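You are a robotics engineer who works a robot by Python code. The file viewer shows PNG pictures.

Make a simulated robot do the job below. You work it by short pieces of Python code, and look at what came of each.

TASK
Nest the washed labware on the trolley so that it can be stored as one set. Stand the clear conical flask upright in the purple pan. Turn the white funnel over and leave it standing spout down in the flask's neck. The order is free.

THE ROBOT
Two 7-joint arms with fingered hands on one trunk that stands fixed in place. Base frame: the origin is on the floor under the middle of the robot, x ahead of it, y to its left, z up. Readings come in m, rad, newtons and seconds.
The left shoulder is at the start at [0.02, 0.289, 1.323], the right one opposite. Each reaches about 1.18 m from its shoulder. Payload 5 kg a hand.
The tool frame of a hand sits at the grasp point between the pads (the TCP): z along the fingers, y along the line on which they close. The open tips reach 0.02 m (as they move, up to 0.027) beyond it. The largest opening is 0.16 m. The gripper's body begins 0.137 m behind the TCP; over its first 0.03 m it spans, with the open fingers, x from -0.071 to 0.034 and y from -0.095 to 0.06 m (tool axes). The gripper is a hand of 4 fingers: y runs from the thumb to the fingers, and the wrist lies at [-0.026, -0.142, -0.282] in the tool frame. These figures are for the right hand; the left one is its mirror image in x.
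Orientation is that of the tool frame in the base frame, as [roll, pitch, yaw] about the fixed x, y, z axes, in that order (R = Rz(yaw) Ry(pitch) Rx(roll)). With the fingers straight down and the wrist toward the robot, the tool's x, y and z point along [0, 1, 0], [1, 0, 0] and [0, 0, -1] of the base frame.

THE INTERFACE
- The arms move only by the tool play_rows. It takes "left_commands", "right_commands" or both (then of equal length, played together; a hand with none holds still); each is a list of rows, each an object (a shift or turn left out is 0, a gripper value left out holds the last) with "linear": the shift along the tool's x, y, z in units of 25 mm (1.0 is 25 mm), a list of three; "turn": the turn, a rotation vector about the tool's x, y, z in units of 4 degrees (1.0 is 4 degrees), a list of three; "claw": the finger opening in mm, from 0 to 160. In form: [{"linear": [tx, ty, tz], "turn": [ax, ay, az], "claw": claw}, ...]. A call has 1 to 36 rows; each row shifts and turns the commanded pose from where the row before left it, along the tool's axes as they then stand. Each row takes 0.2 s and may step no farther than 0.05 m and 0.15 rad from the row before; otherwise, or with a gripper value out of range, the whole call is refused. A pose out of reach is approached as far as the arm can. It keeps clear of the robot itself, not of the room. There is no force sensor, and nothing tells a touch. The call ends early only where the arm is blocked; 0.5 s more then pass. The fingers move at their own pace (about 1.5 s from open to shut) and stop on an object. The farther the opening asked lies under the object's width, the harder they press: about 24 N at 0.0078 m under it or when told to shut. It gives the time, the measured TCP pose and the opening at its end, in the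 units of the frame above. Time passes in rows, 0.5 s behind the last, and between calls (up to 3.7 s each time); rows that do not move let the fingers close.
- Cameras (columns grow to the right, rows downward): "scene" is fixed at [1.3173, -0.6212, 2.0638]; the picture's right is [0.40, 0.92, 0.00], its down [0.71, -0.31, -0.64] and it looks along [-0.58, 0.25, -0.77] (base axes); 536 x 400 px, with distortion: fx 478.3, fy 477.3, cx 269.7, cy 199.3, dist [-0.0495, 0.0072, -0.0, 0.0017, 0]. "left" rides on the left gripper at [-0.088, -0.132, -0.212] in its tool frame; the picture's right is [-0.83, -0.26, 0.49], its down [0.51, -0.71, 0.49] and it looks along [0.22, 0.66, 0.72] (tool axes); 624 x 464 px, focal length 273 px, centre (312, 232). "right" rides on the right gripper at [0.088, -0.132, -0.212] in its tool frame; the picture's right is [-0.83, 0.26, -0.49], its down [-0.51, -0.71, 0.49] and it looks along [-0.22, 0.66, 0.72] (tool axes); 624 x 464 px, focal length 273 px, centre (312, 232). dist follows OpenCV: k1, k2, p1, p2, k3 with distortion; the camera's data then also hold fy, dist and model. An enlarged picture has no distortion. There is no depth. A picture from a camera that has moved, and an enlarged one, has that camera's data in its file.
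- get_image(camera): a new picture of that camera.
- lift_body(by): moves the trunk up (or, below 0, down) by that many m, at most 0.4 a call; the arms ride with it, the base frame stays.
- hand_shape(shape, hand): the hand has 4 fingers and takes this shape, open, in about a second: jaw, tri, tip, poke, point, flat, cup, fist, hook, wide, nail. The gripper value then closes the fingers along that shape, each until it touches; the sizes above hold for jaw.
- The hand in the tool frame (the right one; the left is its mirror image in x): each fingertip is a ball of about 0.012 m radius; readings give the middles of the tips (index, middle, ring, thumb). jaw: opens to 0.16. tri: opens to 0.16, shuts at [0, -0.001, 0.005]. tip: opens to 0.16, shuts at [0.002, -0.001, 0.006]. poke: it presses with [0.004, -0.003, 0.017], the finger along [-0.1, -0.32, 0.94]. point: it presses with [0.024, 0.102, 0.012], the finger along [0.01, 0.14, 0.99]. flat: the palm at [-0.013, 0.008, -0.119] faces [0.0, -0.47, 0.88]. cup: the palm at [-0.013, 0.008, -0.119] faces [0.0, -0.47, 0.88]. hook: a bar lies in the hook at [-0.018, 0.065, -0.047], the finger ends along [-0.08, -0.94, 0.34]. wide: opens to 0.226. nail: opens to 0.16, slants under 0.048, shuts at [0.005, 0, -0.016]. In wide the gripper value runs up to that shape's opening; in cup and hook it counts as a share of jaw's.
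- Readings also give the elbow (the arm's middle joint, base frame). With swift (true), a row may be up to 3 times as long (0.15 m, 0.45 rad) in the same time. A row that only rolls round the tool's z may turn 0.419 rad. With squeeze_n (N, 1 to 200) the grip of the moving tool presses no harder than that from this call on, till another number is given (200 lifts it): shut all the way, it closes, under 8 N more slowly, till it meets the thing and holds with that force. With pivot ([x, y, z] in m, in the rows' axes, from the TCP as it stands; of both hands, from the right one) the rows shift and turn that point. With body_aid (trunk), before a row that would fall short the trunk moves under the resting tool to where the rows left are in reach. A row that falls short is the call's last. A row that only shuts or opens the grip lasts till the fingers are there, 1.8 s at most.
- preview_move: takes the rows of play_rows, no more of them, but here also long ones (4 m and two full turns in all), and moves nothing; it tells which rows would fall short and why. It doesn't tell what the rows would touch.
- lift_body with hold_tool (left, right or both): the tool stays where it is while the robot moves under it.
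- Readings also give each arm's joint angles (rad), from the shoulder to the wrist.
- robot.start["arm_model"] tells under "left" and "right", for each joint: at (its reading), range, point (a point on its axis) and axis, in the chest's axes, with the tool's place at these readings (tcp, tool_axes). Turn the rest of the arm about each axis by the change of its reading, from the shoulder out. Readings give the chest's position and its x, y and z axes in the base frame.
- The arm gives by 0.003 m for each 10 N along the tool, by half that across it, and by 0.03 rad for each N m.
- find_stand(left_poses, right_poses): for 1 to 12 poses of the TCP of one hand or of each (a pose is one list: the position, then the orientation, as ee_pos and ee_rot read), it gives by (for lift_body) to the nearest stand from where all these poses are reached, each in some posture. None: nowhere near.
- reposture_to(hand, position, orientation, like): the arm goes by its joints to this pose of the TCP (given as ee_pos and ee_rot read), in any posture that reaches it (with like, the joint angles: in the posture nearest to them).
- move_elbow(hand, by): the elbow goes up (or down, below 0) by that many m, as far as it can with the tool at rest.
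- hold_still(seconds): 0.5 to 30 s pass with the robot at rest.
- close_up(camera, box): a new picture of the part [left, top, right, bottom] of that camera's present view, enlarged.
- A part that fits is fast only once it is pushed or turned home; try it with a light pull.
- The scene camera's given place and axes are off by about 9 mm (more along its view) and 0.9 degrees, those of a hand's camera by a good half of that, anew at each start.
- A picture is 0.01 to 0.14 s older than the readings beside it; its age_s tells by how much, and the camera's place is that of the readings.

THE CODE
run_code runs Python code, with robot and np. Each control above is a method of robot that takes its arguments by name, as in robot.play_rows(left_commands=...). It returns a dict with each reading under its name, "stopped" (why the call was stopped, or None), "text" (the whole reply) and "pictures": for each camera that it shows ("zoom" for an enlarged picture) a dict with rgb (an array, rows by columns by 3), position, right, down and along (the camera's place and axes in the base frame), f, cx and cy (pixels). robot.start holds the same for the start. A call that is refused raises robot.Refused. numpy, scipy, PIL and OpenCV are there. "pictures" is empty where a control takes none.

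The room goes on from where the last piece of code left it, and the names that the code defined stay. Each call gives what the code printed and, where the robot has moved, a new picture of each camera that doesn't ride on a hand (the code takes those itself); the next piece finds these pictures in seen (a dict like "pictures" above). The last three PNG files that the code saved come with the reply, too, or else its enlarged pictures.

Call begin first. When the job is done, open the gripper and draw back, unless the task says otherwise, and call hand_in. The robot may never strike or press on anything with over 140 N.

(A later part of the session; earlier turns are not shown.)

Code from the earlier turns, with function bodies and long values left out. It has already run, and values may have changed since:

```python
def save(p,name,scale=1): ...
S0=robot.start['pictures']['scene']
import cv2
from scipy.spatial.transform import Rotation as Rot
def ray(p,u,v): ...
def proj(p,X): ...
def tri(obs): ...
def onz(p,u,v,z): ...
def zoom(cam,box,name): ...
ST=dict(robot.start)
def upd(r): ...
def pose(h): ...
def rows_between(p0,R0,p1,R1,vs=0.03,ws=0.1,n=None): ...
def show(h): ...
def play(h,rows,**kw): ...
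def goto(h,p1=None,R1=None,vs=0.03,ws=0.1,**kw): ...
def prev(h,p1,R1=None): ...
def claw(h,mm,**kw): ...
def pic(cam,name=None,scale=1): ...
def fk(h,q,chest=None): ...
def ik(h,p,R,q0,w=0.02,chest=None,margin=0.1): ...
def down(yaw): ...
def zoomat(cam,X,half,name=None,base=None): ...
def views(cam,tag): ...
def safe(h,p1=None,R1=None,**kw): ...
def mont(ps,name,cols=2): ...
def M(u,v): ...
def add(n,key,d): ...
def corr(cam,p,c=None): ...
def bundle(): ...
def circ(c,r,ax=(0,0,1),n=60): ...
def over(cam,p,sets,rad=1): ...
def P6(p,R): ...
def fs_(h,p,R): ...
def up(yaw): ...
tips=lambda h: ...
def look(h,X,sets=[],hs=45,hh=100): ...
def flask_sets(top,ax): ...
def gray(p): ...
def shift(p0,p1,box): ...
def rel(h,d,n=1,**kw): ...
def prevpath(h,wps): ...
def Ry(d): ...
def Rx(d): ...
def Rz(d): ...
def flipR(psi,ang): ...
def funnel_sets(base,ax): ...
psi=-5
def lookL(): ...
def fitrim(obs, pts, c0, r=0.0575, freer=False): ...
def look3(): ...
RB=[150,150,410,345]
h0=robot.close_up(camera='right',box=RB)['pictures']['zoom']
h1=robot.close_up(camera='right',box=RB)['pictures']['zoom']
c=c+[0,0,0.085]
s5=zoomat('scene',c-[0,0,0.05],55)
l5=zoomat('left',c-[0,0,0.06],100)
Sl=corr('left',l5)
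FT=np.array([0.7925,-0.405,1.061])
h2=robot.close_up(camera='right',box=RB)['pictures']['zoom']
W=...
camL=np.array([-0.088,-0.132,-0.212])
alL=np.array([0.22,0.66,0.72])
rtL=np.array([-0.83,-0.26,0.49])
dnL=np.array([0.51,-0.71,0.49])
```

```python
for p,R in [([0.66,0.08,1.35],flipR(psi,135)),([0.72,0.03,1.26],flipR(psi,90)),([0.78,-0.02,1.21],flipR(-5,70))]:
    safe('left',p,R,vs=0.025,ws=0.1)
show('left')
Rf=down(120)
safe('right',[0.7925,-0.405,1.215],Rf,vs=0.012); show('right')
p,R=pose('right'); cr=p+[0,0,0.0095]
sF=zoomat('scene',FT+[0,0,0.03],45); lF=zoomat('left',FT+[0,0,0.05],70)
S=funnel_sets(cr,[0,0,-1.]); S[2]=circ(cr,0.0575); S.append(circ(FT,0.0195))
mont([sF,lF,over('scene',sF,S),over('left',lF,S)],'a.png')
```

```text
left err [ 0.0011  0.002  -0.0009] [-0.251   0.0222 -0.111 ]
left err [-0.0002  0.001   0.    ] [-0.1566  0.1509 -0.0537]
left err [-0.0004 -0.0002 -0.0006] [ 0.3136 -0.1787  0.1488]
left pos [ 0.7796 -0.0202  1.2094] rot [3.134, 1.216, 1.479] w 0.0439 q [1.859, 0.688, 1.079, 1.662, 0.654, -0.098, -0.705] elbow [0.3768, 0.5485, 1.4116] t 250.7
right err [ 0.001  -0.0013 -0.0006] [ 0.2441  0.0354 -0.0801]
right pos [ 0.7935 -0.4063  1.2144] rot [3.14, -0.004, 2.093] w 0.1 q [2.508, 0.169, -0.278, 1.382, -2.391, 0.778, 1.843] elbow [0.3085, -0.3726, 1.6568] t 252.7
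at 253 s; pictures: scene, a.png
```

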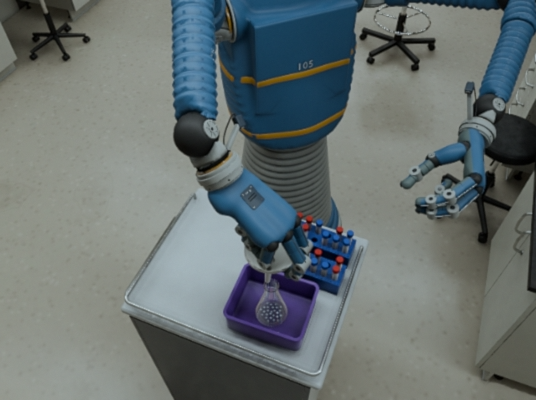

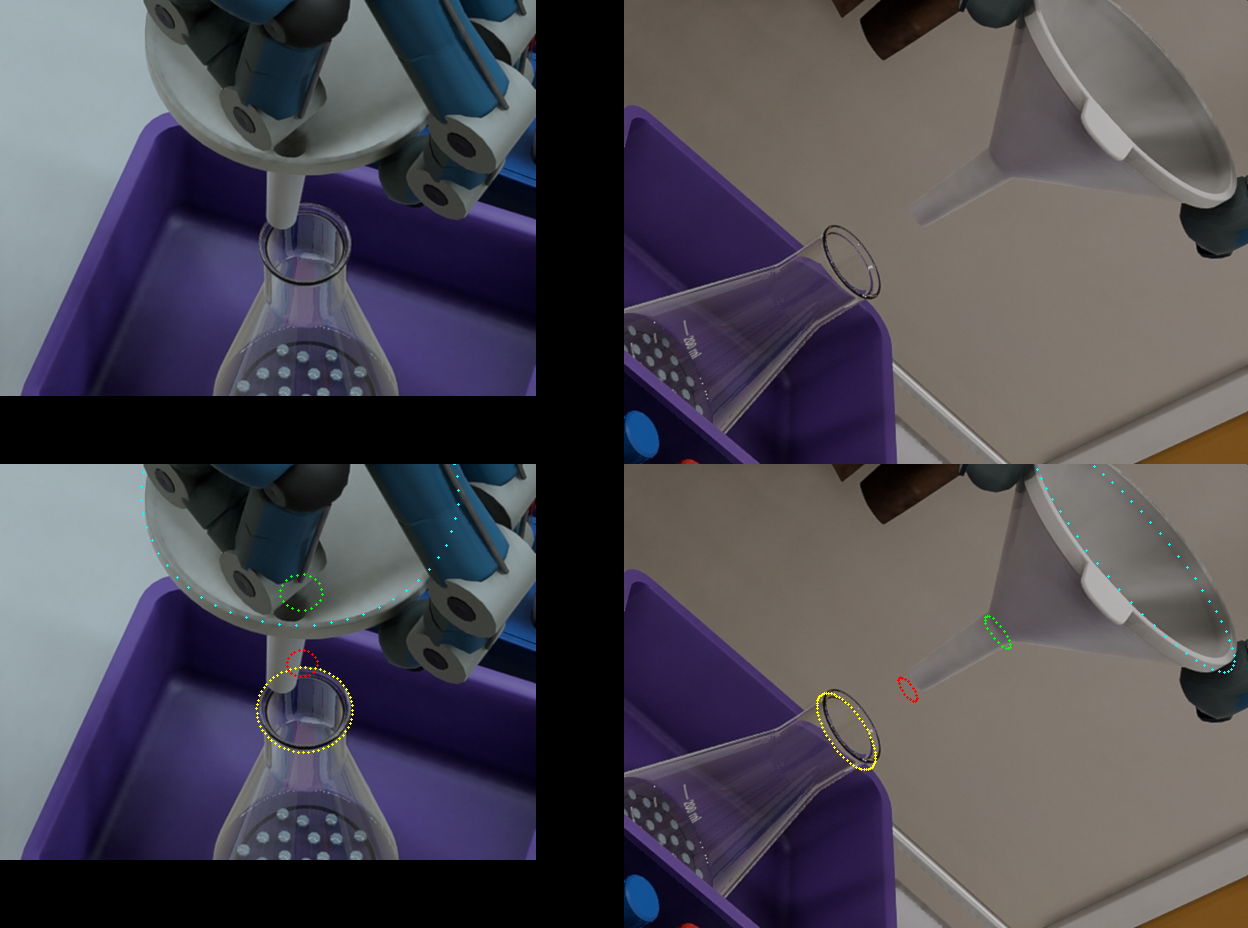

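```python
A=corr('scene',sF);B=corr('left',lF)
ft=tri([(A,305,244),(B,852-624,262)]); tp=tri([(A,282,216),(B,920-624,214)]); jn=tri([(A,291,141),(B,1001-624,163)])
print(ft,tp,jn)
ax=jn[0]-tp[0]; print(ax,ax/np.linalg.norm(ax))
h3=robot.close_up(camera='right',box=[170,200,380,356])['pictures']['zoom']
lG=zoomat('left',cr-[0,0,0.04],75); sG=zoomat('scene',cr-[0,0,0.04],45)
mont([h3,lG,sG],'a.png')
```

```text
(array([ 0.7933, -0.4055,  1.0645]), [0.0003, 0.0003]) (array([ 0.7981, -0.4173,  1.1029]), [0.0006, 0.0006]) (array([ 0.7965, -0.4123,  1.153 ]), [0.0005, 0.0005])
[-0.0016  0.0051  0.0501] [-0.0312  0.1006  0.9944]
at 253 s; pictures: a.png
```

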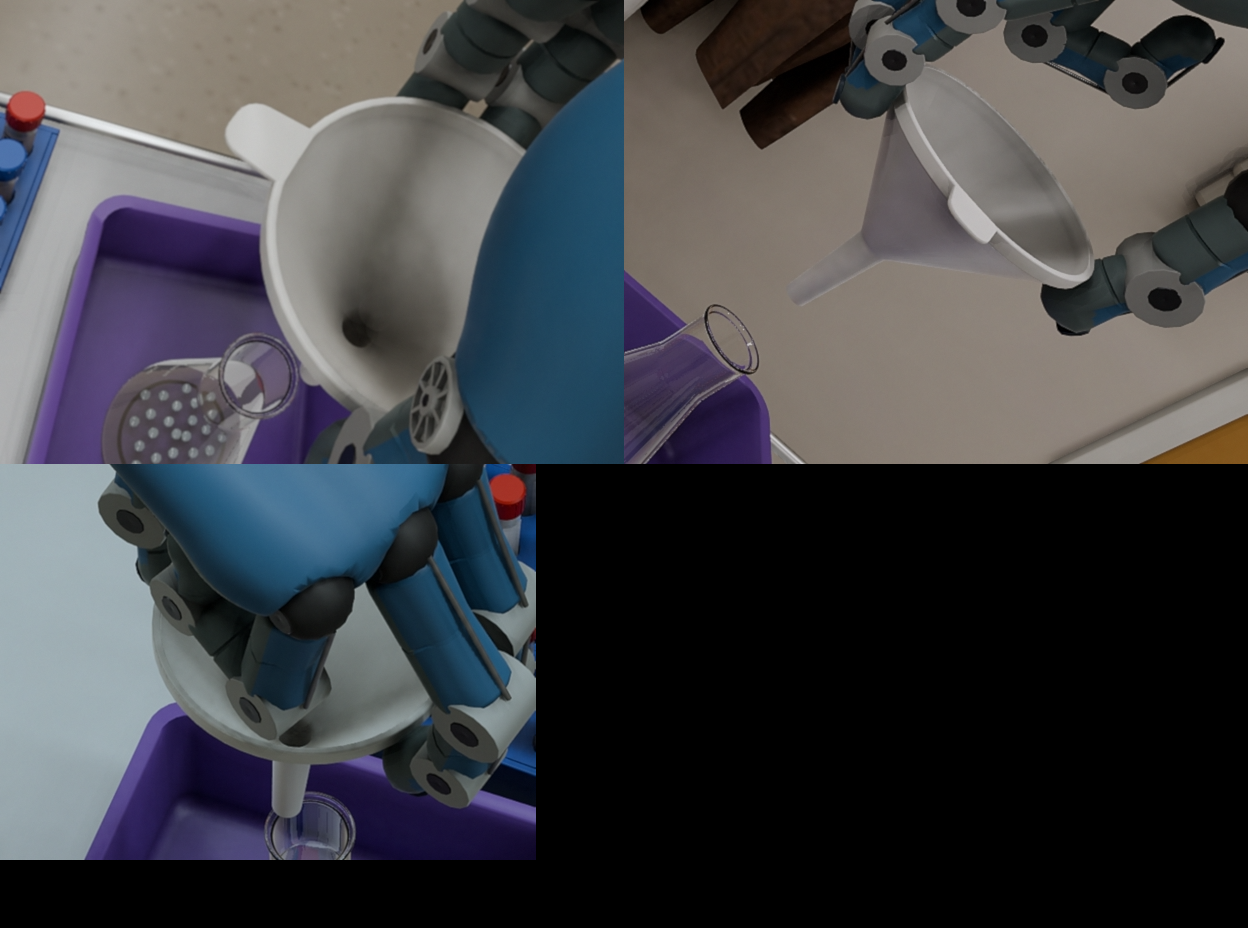

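```python
n=np.array([-0.032,0.093,0.995]); n/=np.linalg.norm(n)
Q=Rot.align_vectors([[0,0,1]],[n])[0].as_matrix()
p,R=pose('right'); tip=tp[0]; F3=ft[0]
tipT=R.T@(tip-p); Rv=Q@R
pv=F3+[0,0,0.018]-Rv@tipT
safe('right',pv,Rv,vs=0.006,ws=0.025); show('right')
LBX=None
def look2():
    s=zoomat('scene',FT+[0,0,0.03],45); l=zoomat('left',FT+[0,0,0.035],70); r=robot.close_up(camera='right',box=[170,200,380,356])['pictures']['zoom']
    mont([s,l,r],'a.png'); print(ST['right_width']); return s,l,r
sF,lF,rF=look2()
```

```text
right err [ 0.0008  0.0004 -0.0012] [-0.1431  0.1643  0.0225]
right pos [ 0.7931 -0.4045  1.1935] rot [3.125, -0.1, 2.094] w 0.1 q [2.461, 0.222, -0.264, 1.344, -2.365, 0.838, 1.845] elbow [0.3217, -0.3972, 1.6376] t 253.9
0.1
at 254 s; pictures: scene, a.png
```

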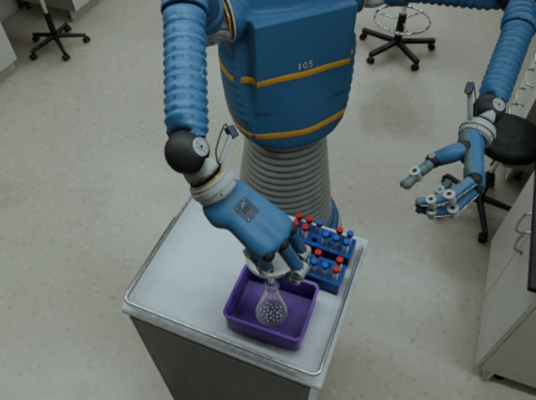

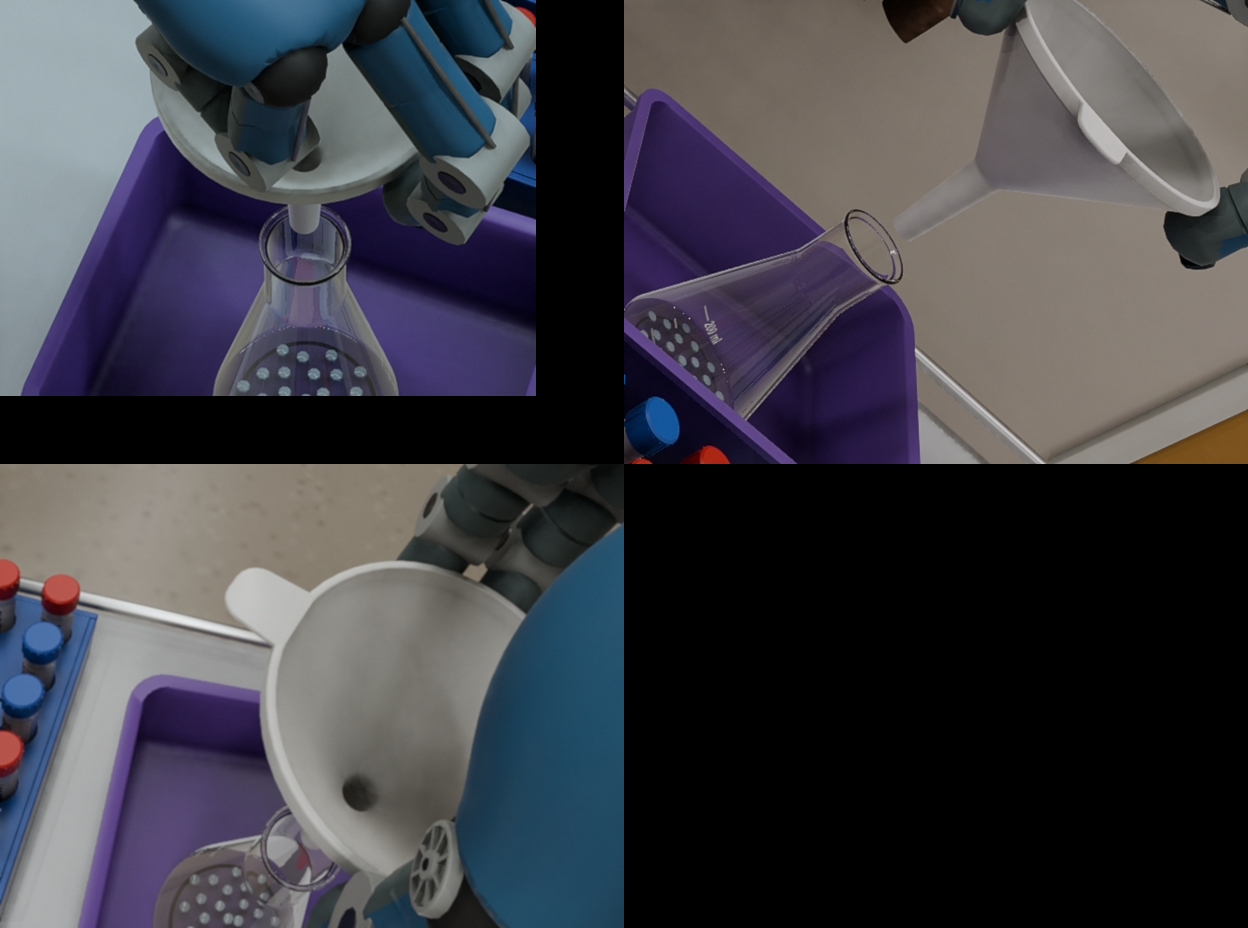

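```python
A=corr('scene',sF);B=corr('left',lF)
ft=tri([(A,305,244),(B,874-624,247)]); tp=tri([(A,304,221),(B,903-624,229)]); jn=tri([(A,304,153),(B,986-624,177)])
print(ft,tp,jn)
d=ft[0]-(tp[0]+jn[0])/2; print(d)
rel('right',[d[0],d[1],-0.03],6)
rel('right',[0,0,-0.035],7); show('right')
sF,lF,rF=look2()
```

```text
(array([ 0.7933, -0.4055,  1.0644]), [0.0004, 0.0004]) (array([ 0.7931, -0.4057,  1.0826]), [0.0003, 0.0003]) (array([ 0.7924, -0.4049,  1.1328]), [0.0001, 0.0001])
[ 0.0005 -0.0002 -0.0433]
right pos [ 0.7929 -0.4045  1.1292] rot [3.124, -0.097, 2.094] w 0.0996 q [2.395, 0.262, -0.22, 1.388, -2.327, 0.74, 1.751] elbow [0.3381, -0.408, 1.6178] t 257.4
0.0996
at 257 s; pictures: scene, a.png
```

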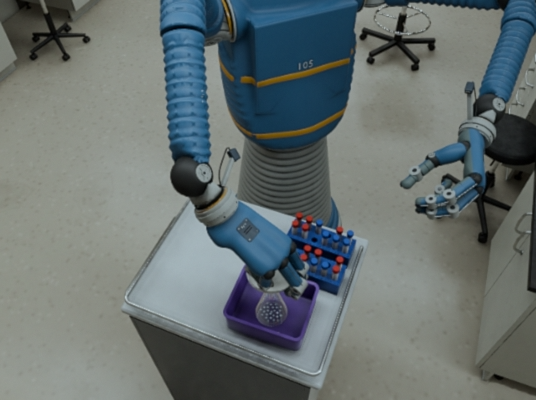

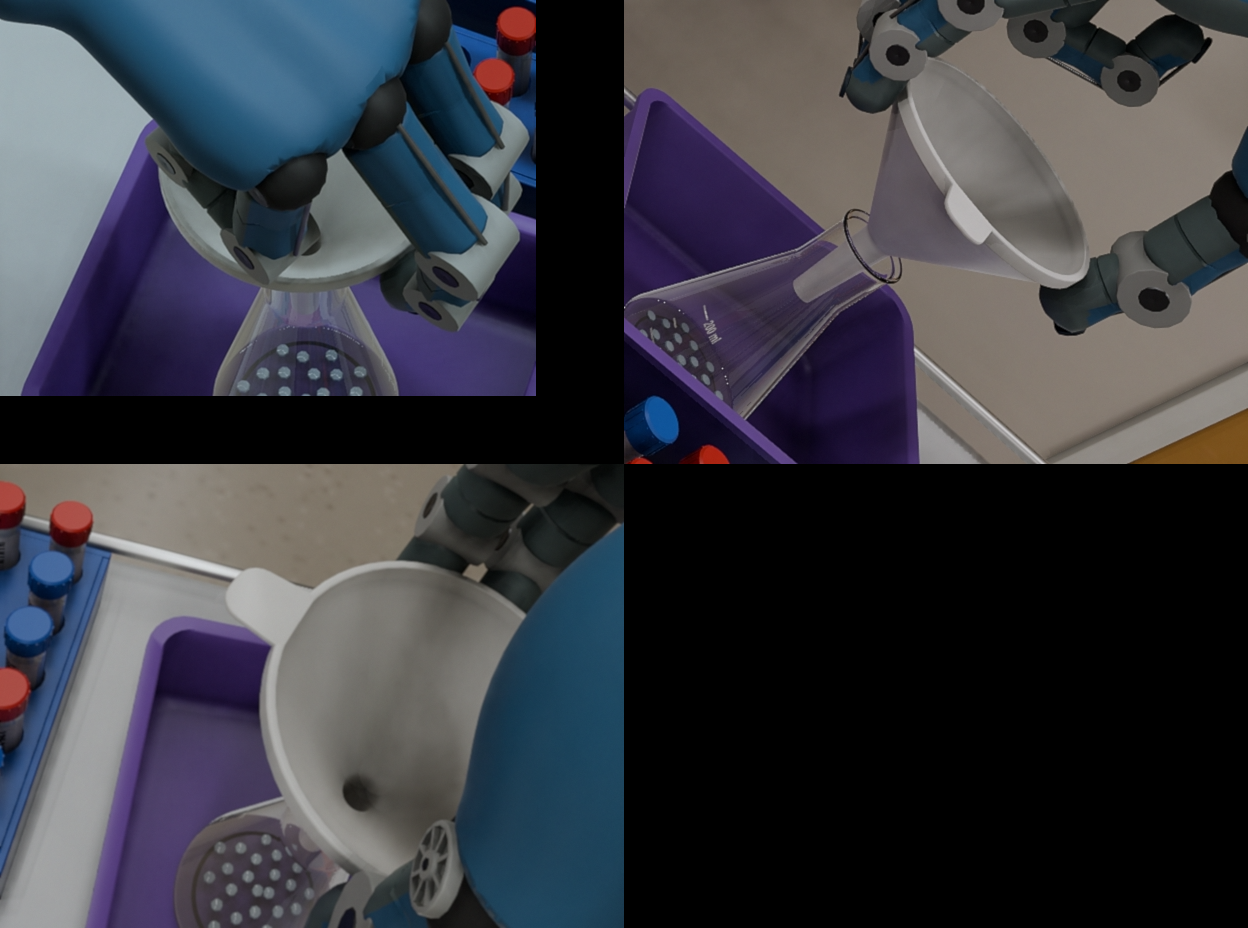

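```python
l0=lF; r0=rF
seq=[]
for dz in(0.008,0.0025,0.002):
    rel('right',[0,0,-dz],3 if dz>0.004 else 1)
    sF,lF,rF=look2(); seq.append(lF)
    print(pose('right')[0],'funnel',shift(l0,lF,(310,175,375,250)),'in hand',shift(r0,rF,(335,305,385,350)),'flask',shift(l0,lF,(10,305,110,400)))
lz=zoomat('left',FT+[0,0,0.0],52)
mont(seq+[lz],'a.png')
```

```text
0.0996
[ 0.794  -0.4049  1.1211] funnel (np.float32(-18.3), np.float32(8.37), 0.99) in hand (np.float32(0.05), np.float32(-0.02), 1.0) flask (np.float32(0.09), np.float32(-0.08), 0.99)
0.0996
[ 0.7936 -0.404   1.1171] funnel (np.float32(-22.01), np.float32(11.09), 1.0) in hand (np.float32(-0.3), np.float32(0.06), 1.0) flask (np.float32(-0.47), np.float32(-0.61), 0.97)
0.0996
[ 0.7945 -0.4041  1.116 ] funnel (np.float32(-25.06), np.float32(12.35), 0.99) in hand (np.float32(-0.32), np.float32(-0.04), 1.0) flask (np.float32(-0.96), np.float32(-1.67), 0.95)
at 260 s; pictures: scene, a.png
```

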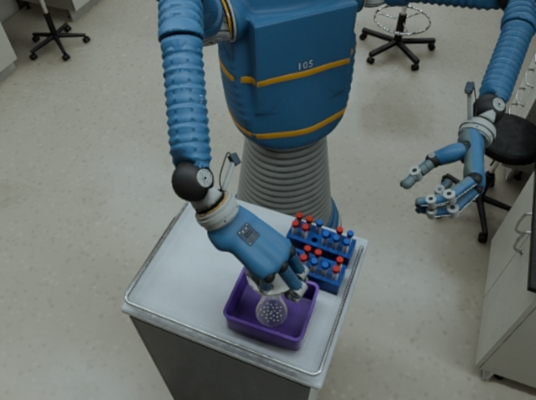

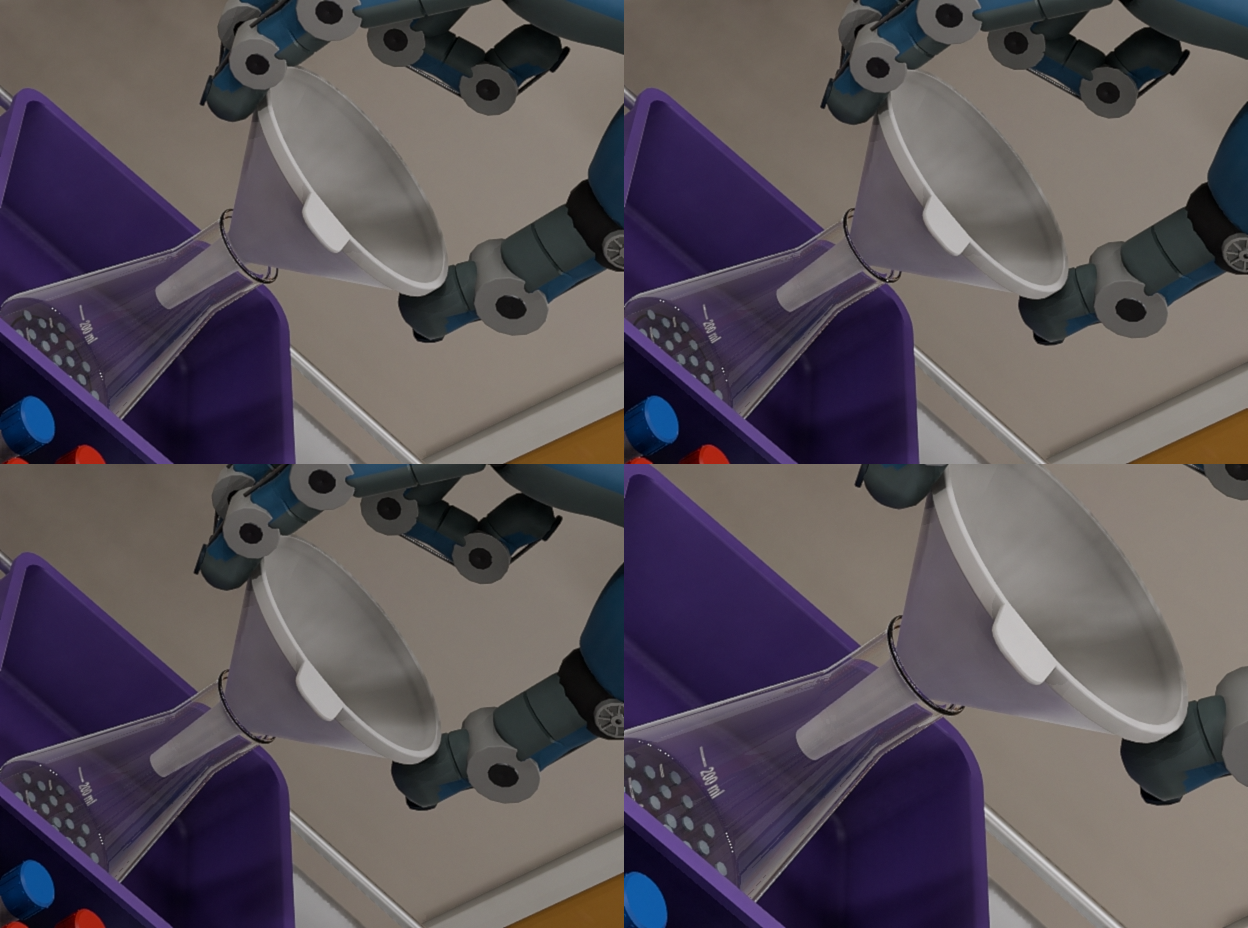

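```python
lb=lF
play('right',[{'claw':x} for x in(100,104,108,112,118,126,136)]+[{}]*4)
sF,lF,rF=look2()
print('funnel',shift(lb,lF,(285,190,350,262)),'flask',shift(lb,lF,(10,305,110,400)))
```

```text
0.1347
funnel (np.float32(-0.28), np.float32(3.44), 0.99) flask (np.float32(-0.17), np.float32(0.16), 0.97)
at 263 s; pictures: scene, a.png
```

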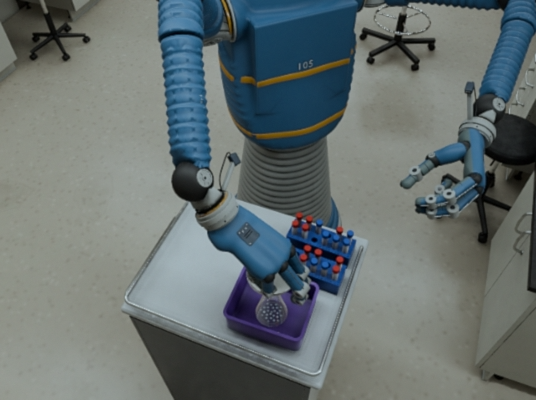

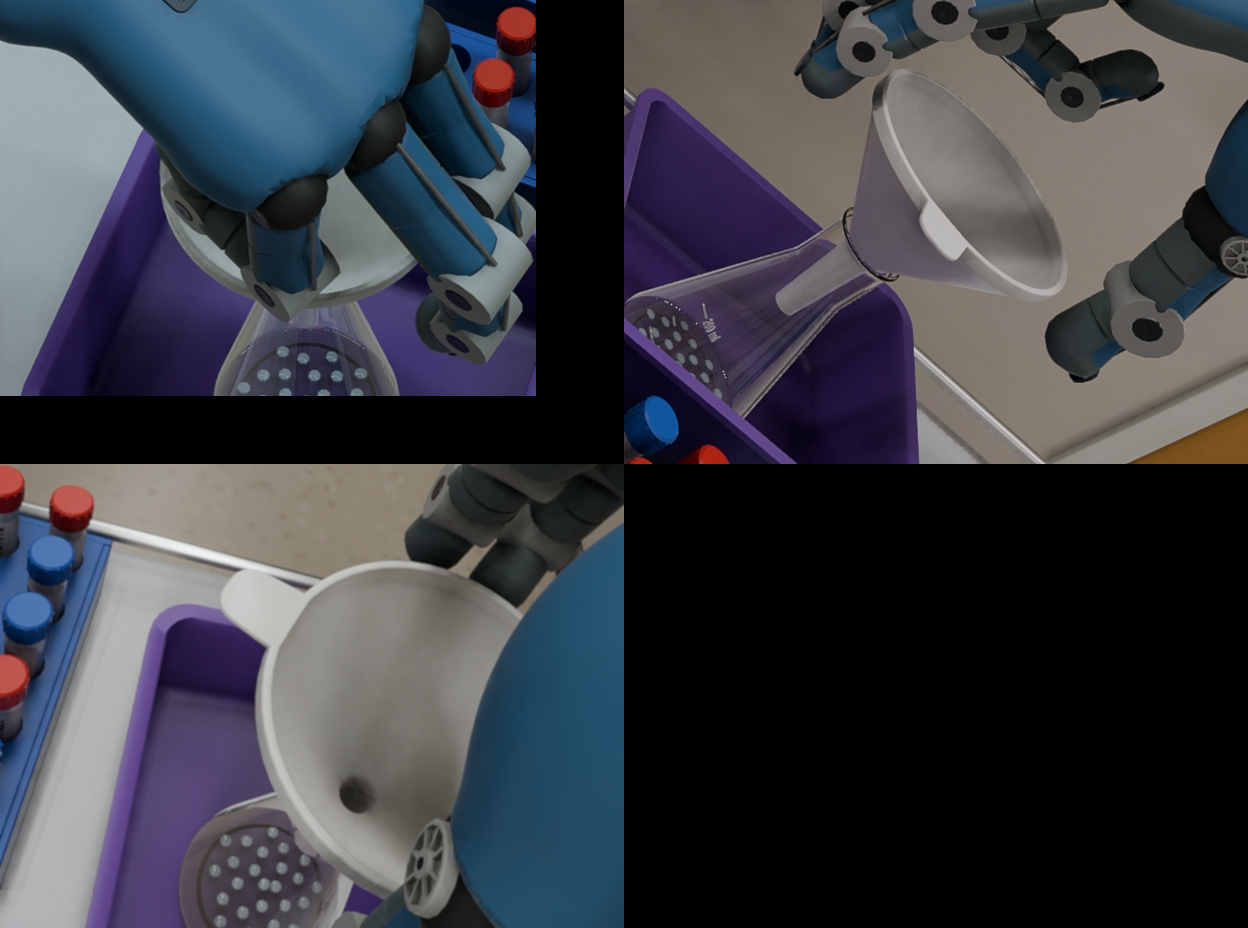

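```python
l1_=lF
play('right',[{'claw':x} for x in(146,156)]+[{}]*2)
rel('right',[0,0,0.06],8)
rel('right',[0,0,0.07],4)
safe('right',[0.60,-0.64,1.33],down(105),vs=0.025)
upd(robot.hold_still(seconds=5))
sF=zoomat('scene',FT+[0,0,0.0],60); lF=zoomat('left',FT+[0,0,0.035],70); rF=zoomat('right',FT,70)
print('funnel',shift(l1_,lF,(285,190,350,262)),'flask',shift(l1_,lF,(10,305,110,400)))
mont([sF,lF,rF],'a.png')
s=pic('scene'); d=np.abs(gray(s)-gray(S0)); 
mont([cv2.resize(np.asarray(x['rgb'])[170:400,110:380].astype(np.uint8),None,fx=2.4,fy=2.4,interpolation=cv2.INTER_CUBIC) for x in(S0,s)],'b.png')
```

```text
right err [0.0004 0.0003 0.0004] [ 0.2748 -0.1392  0.1373]
funnel (np.float32(0.04), np.float32(-0.85), 0.77) flask (np.float32(-0.22), np.float32(-0.04), 0.97)
at 281 s; pictures: scene, a.png, b.png
```

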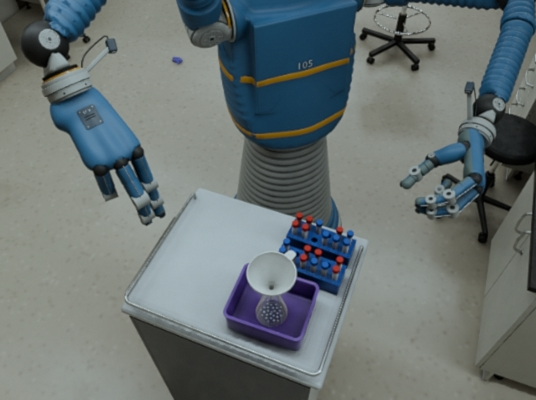

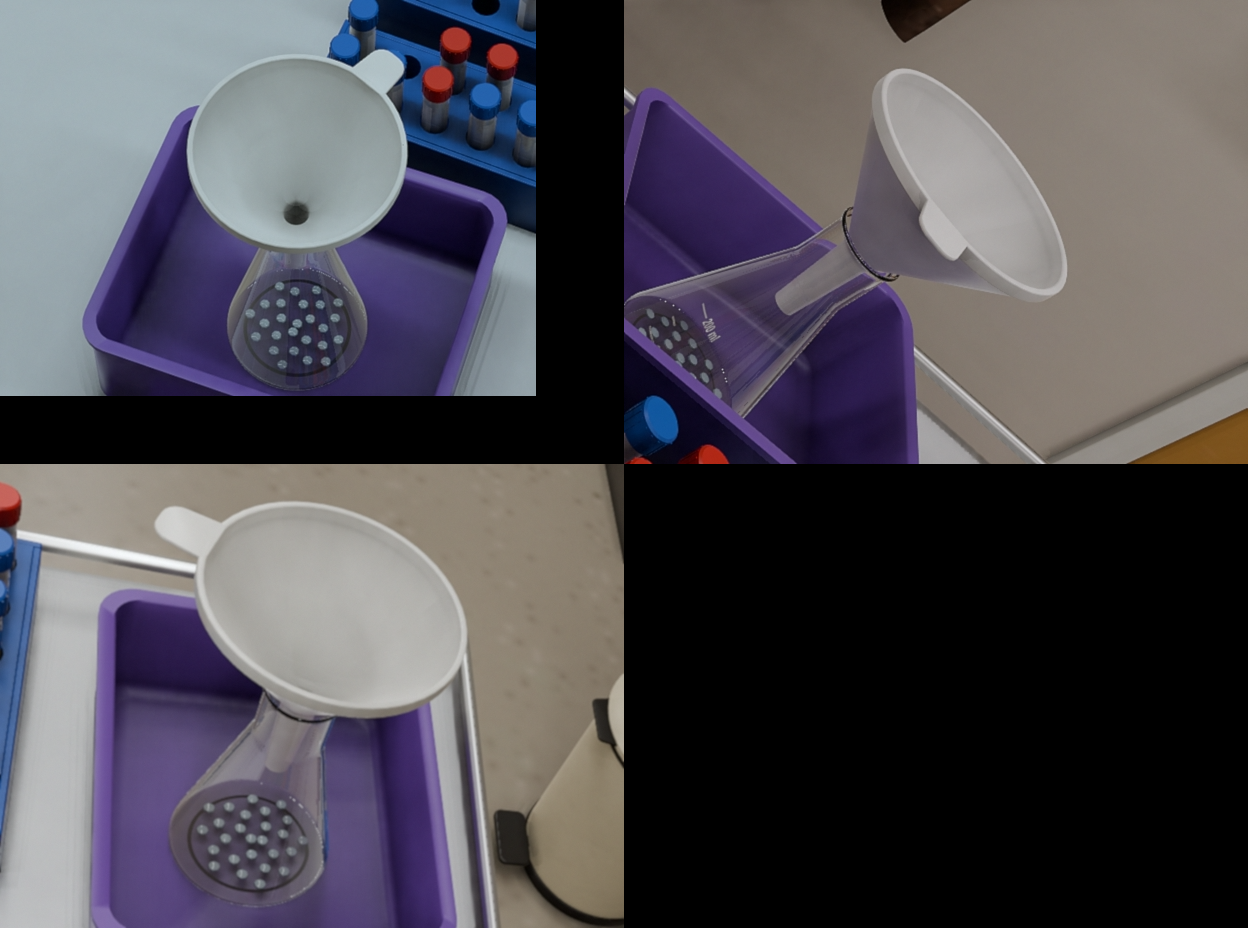

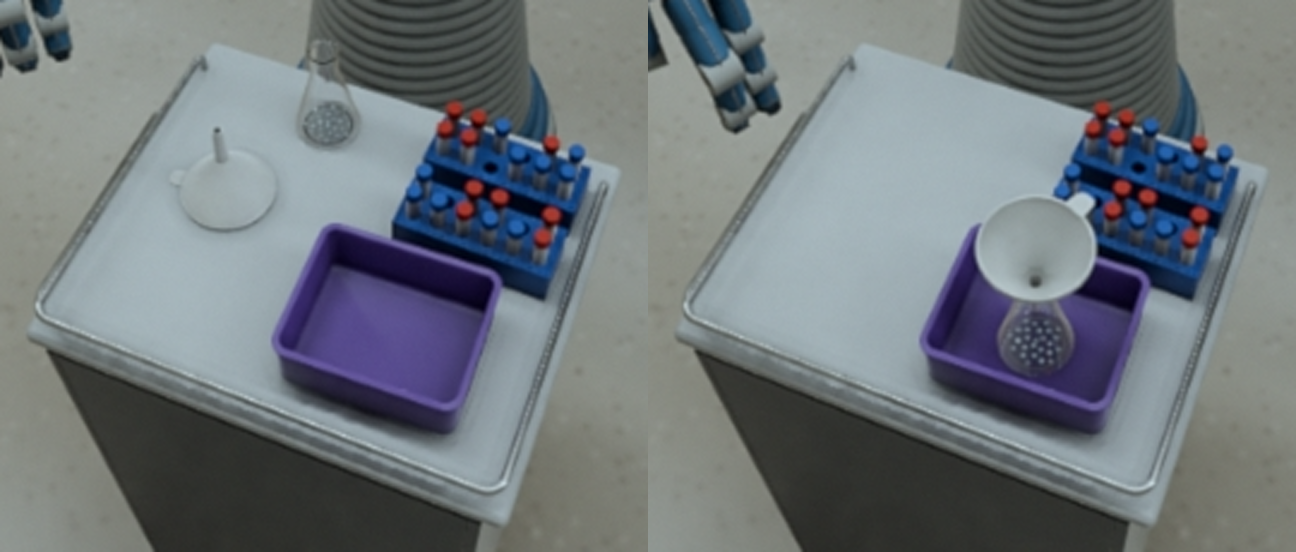

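```python
safe('left',[0.66,0.14,1.30],flipR(-5,45),vs=0.025)
claw('left',158)
upd(robot.hold_still(seconds=10))
s2=zoomat('scene',FT+[0,0,0.0],60); r2_=zoomat('right',FT,70)
print(shift(sF,s2,(190,50,410,250)))
mont([s2,r2_],'a.png'); show('left'); show('right')
```

```text
left err [ 0.0008 -0.0006  0.001 ] [-0.1361  0.1576  0.0531]
left w 0.1578 [[-0.0143, 0.0854, 0.0073], [0.0155, 0.0918, 0.0068], [0.0451, -0.0118, -0.0871], [-0.0003, -0.0925, 0.0032]]
(np.float32(0.0), np.float32(0.02), 1.0)
left pos [0.661  0.1409 1.3011] rot [-3.138, 0.788, 1.487] w 0.1578 q [2.777, 0.564, 0.253, 1.951, 0.515, -0.319, -0.405] elbow [0.1858, 0.521, 1.6665] t 296.1
right pos [ 0.6001 -0.6397  1.3302] rot [-3.14, -0.003, 1.835] w 0.1507 q [2.759, 0.178, -0.834, 1.522, -2.274, 1.061, 1.689] elbow [0.2028, -0.3934, 1.7194] t 296.1
at 296 s; pictures: scene, a.png
```

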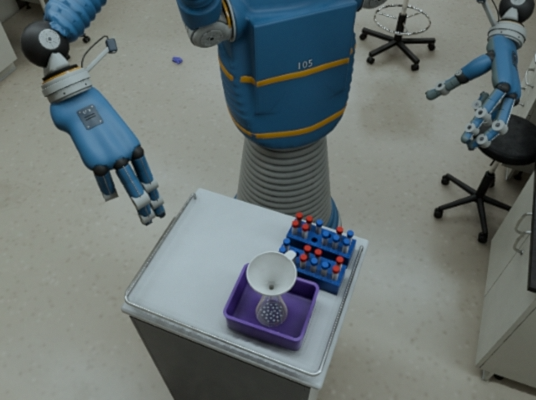

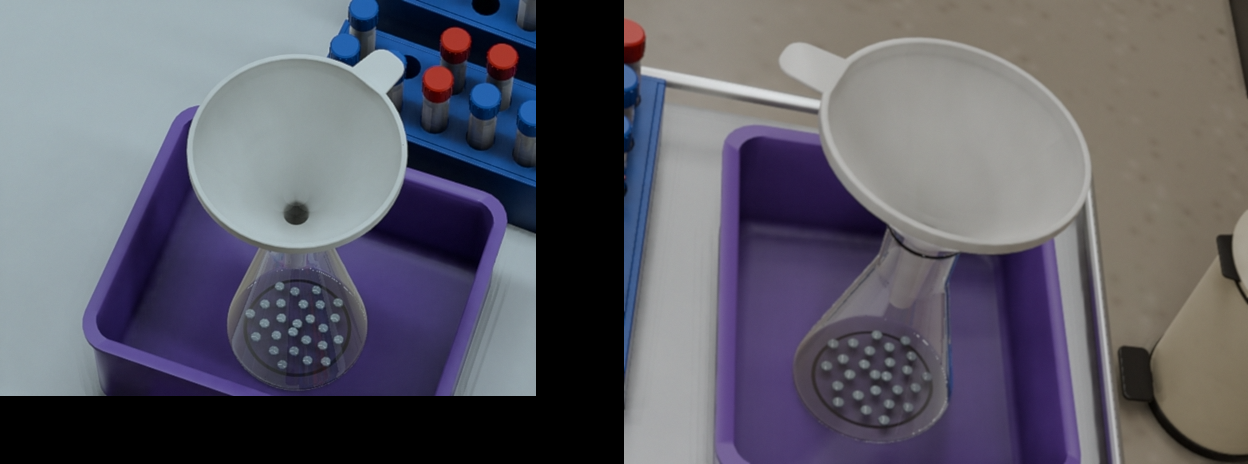

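Request:
hand_in()

```text
Handed in.
```

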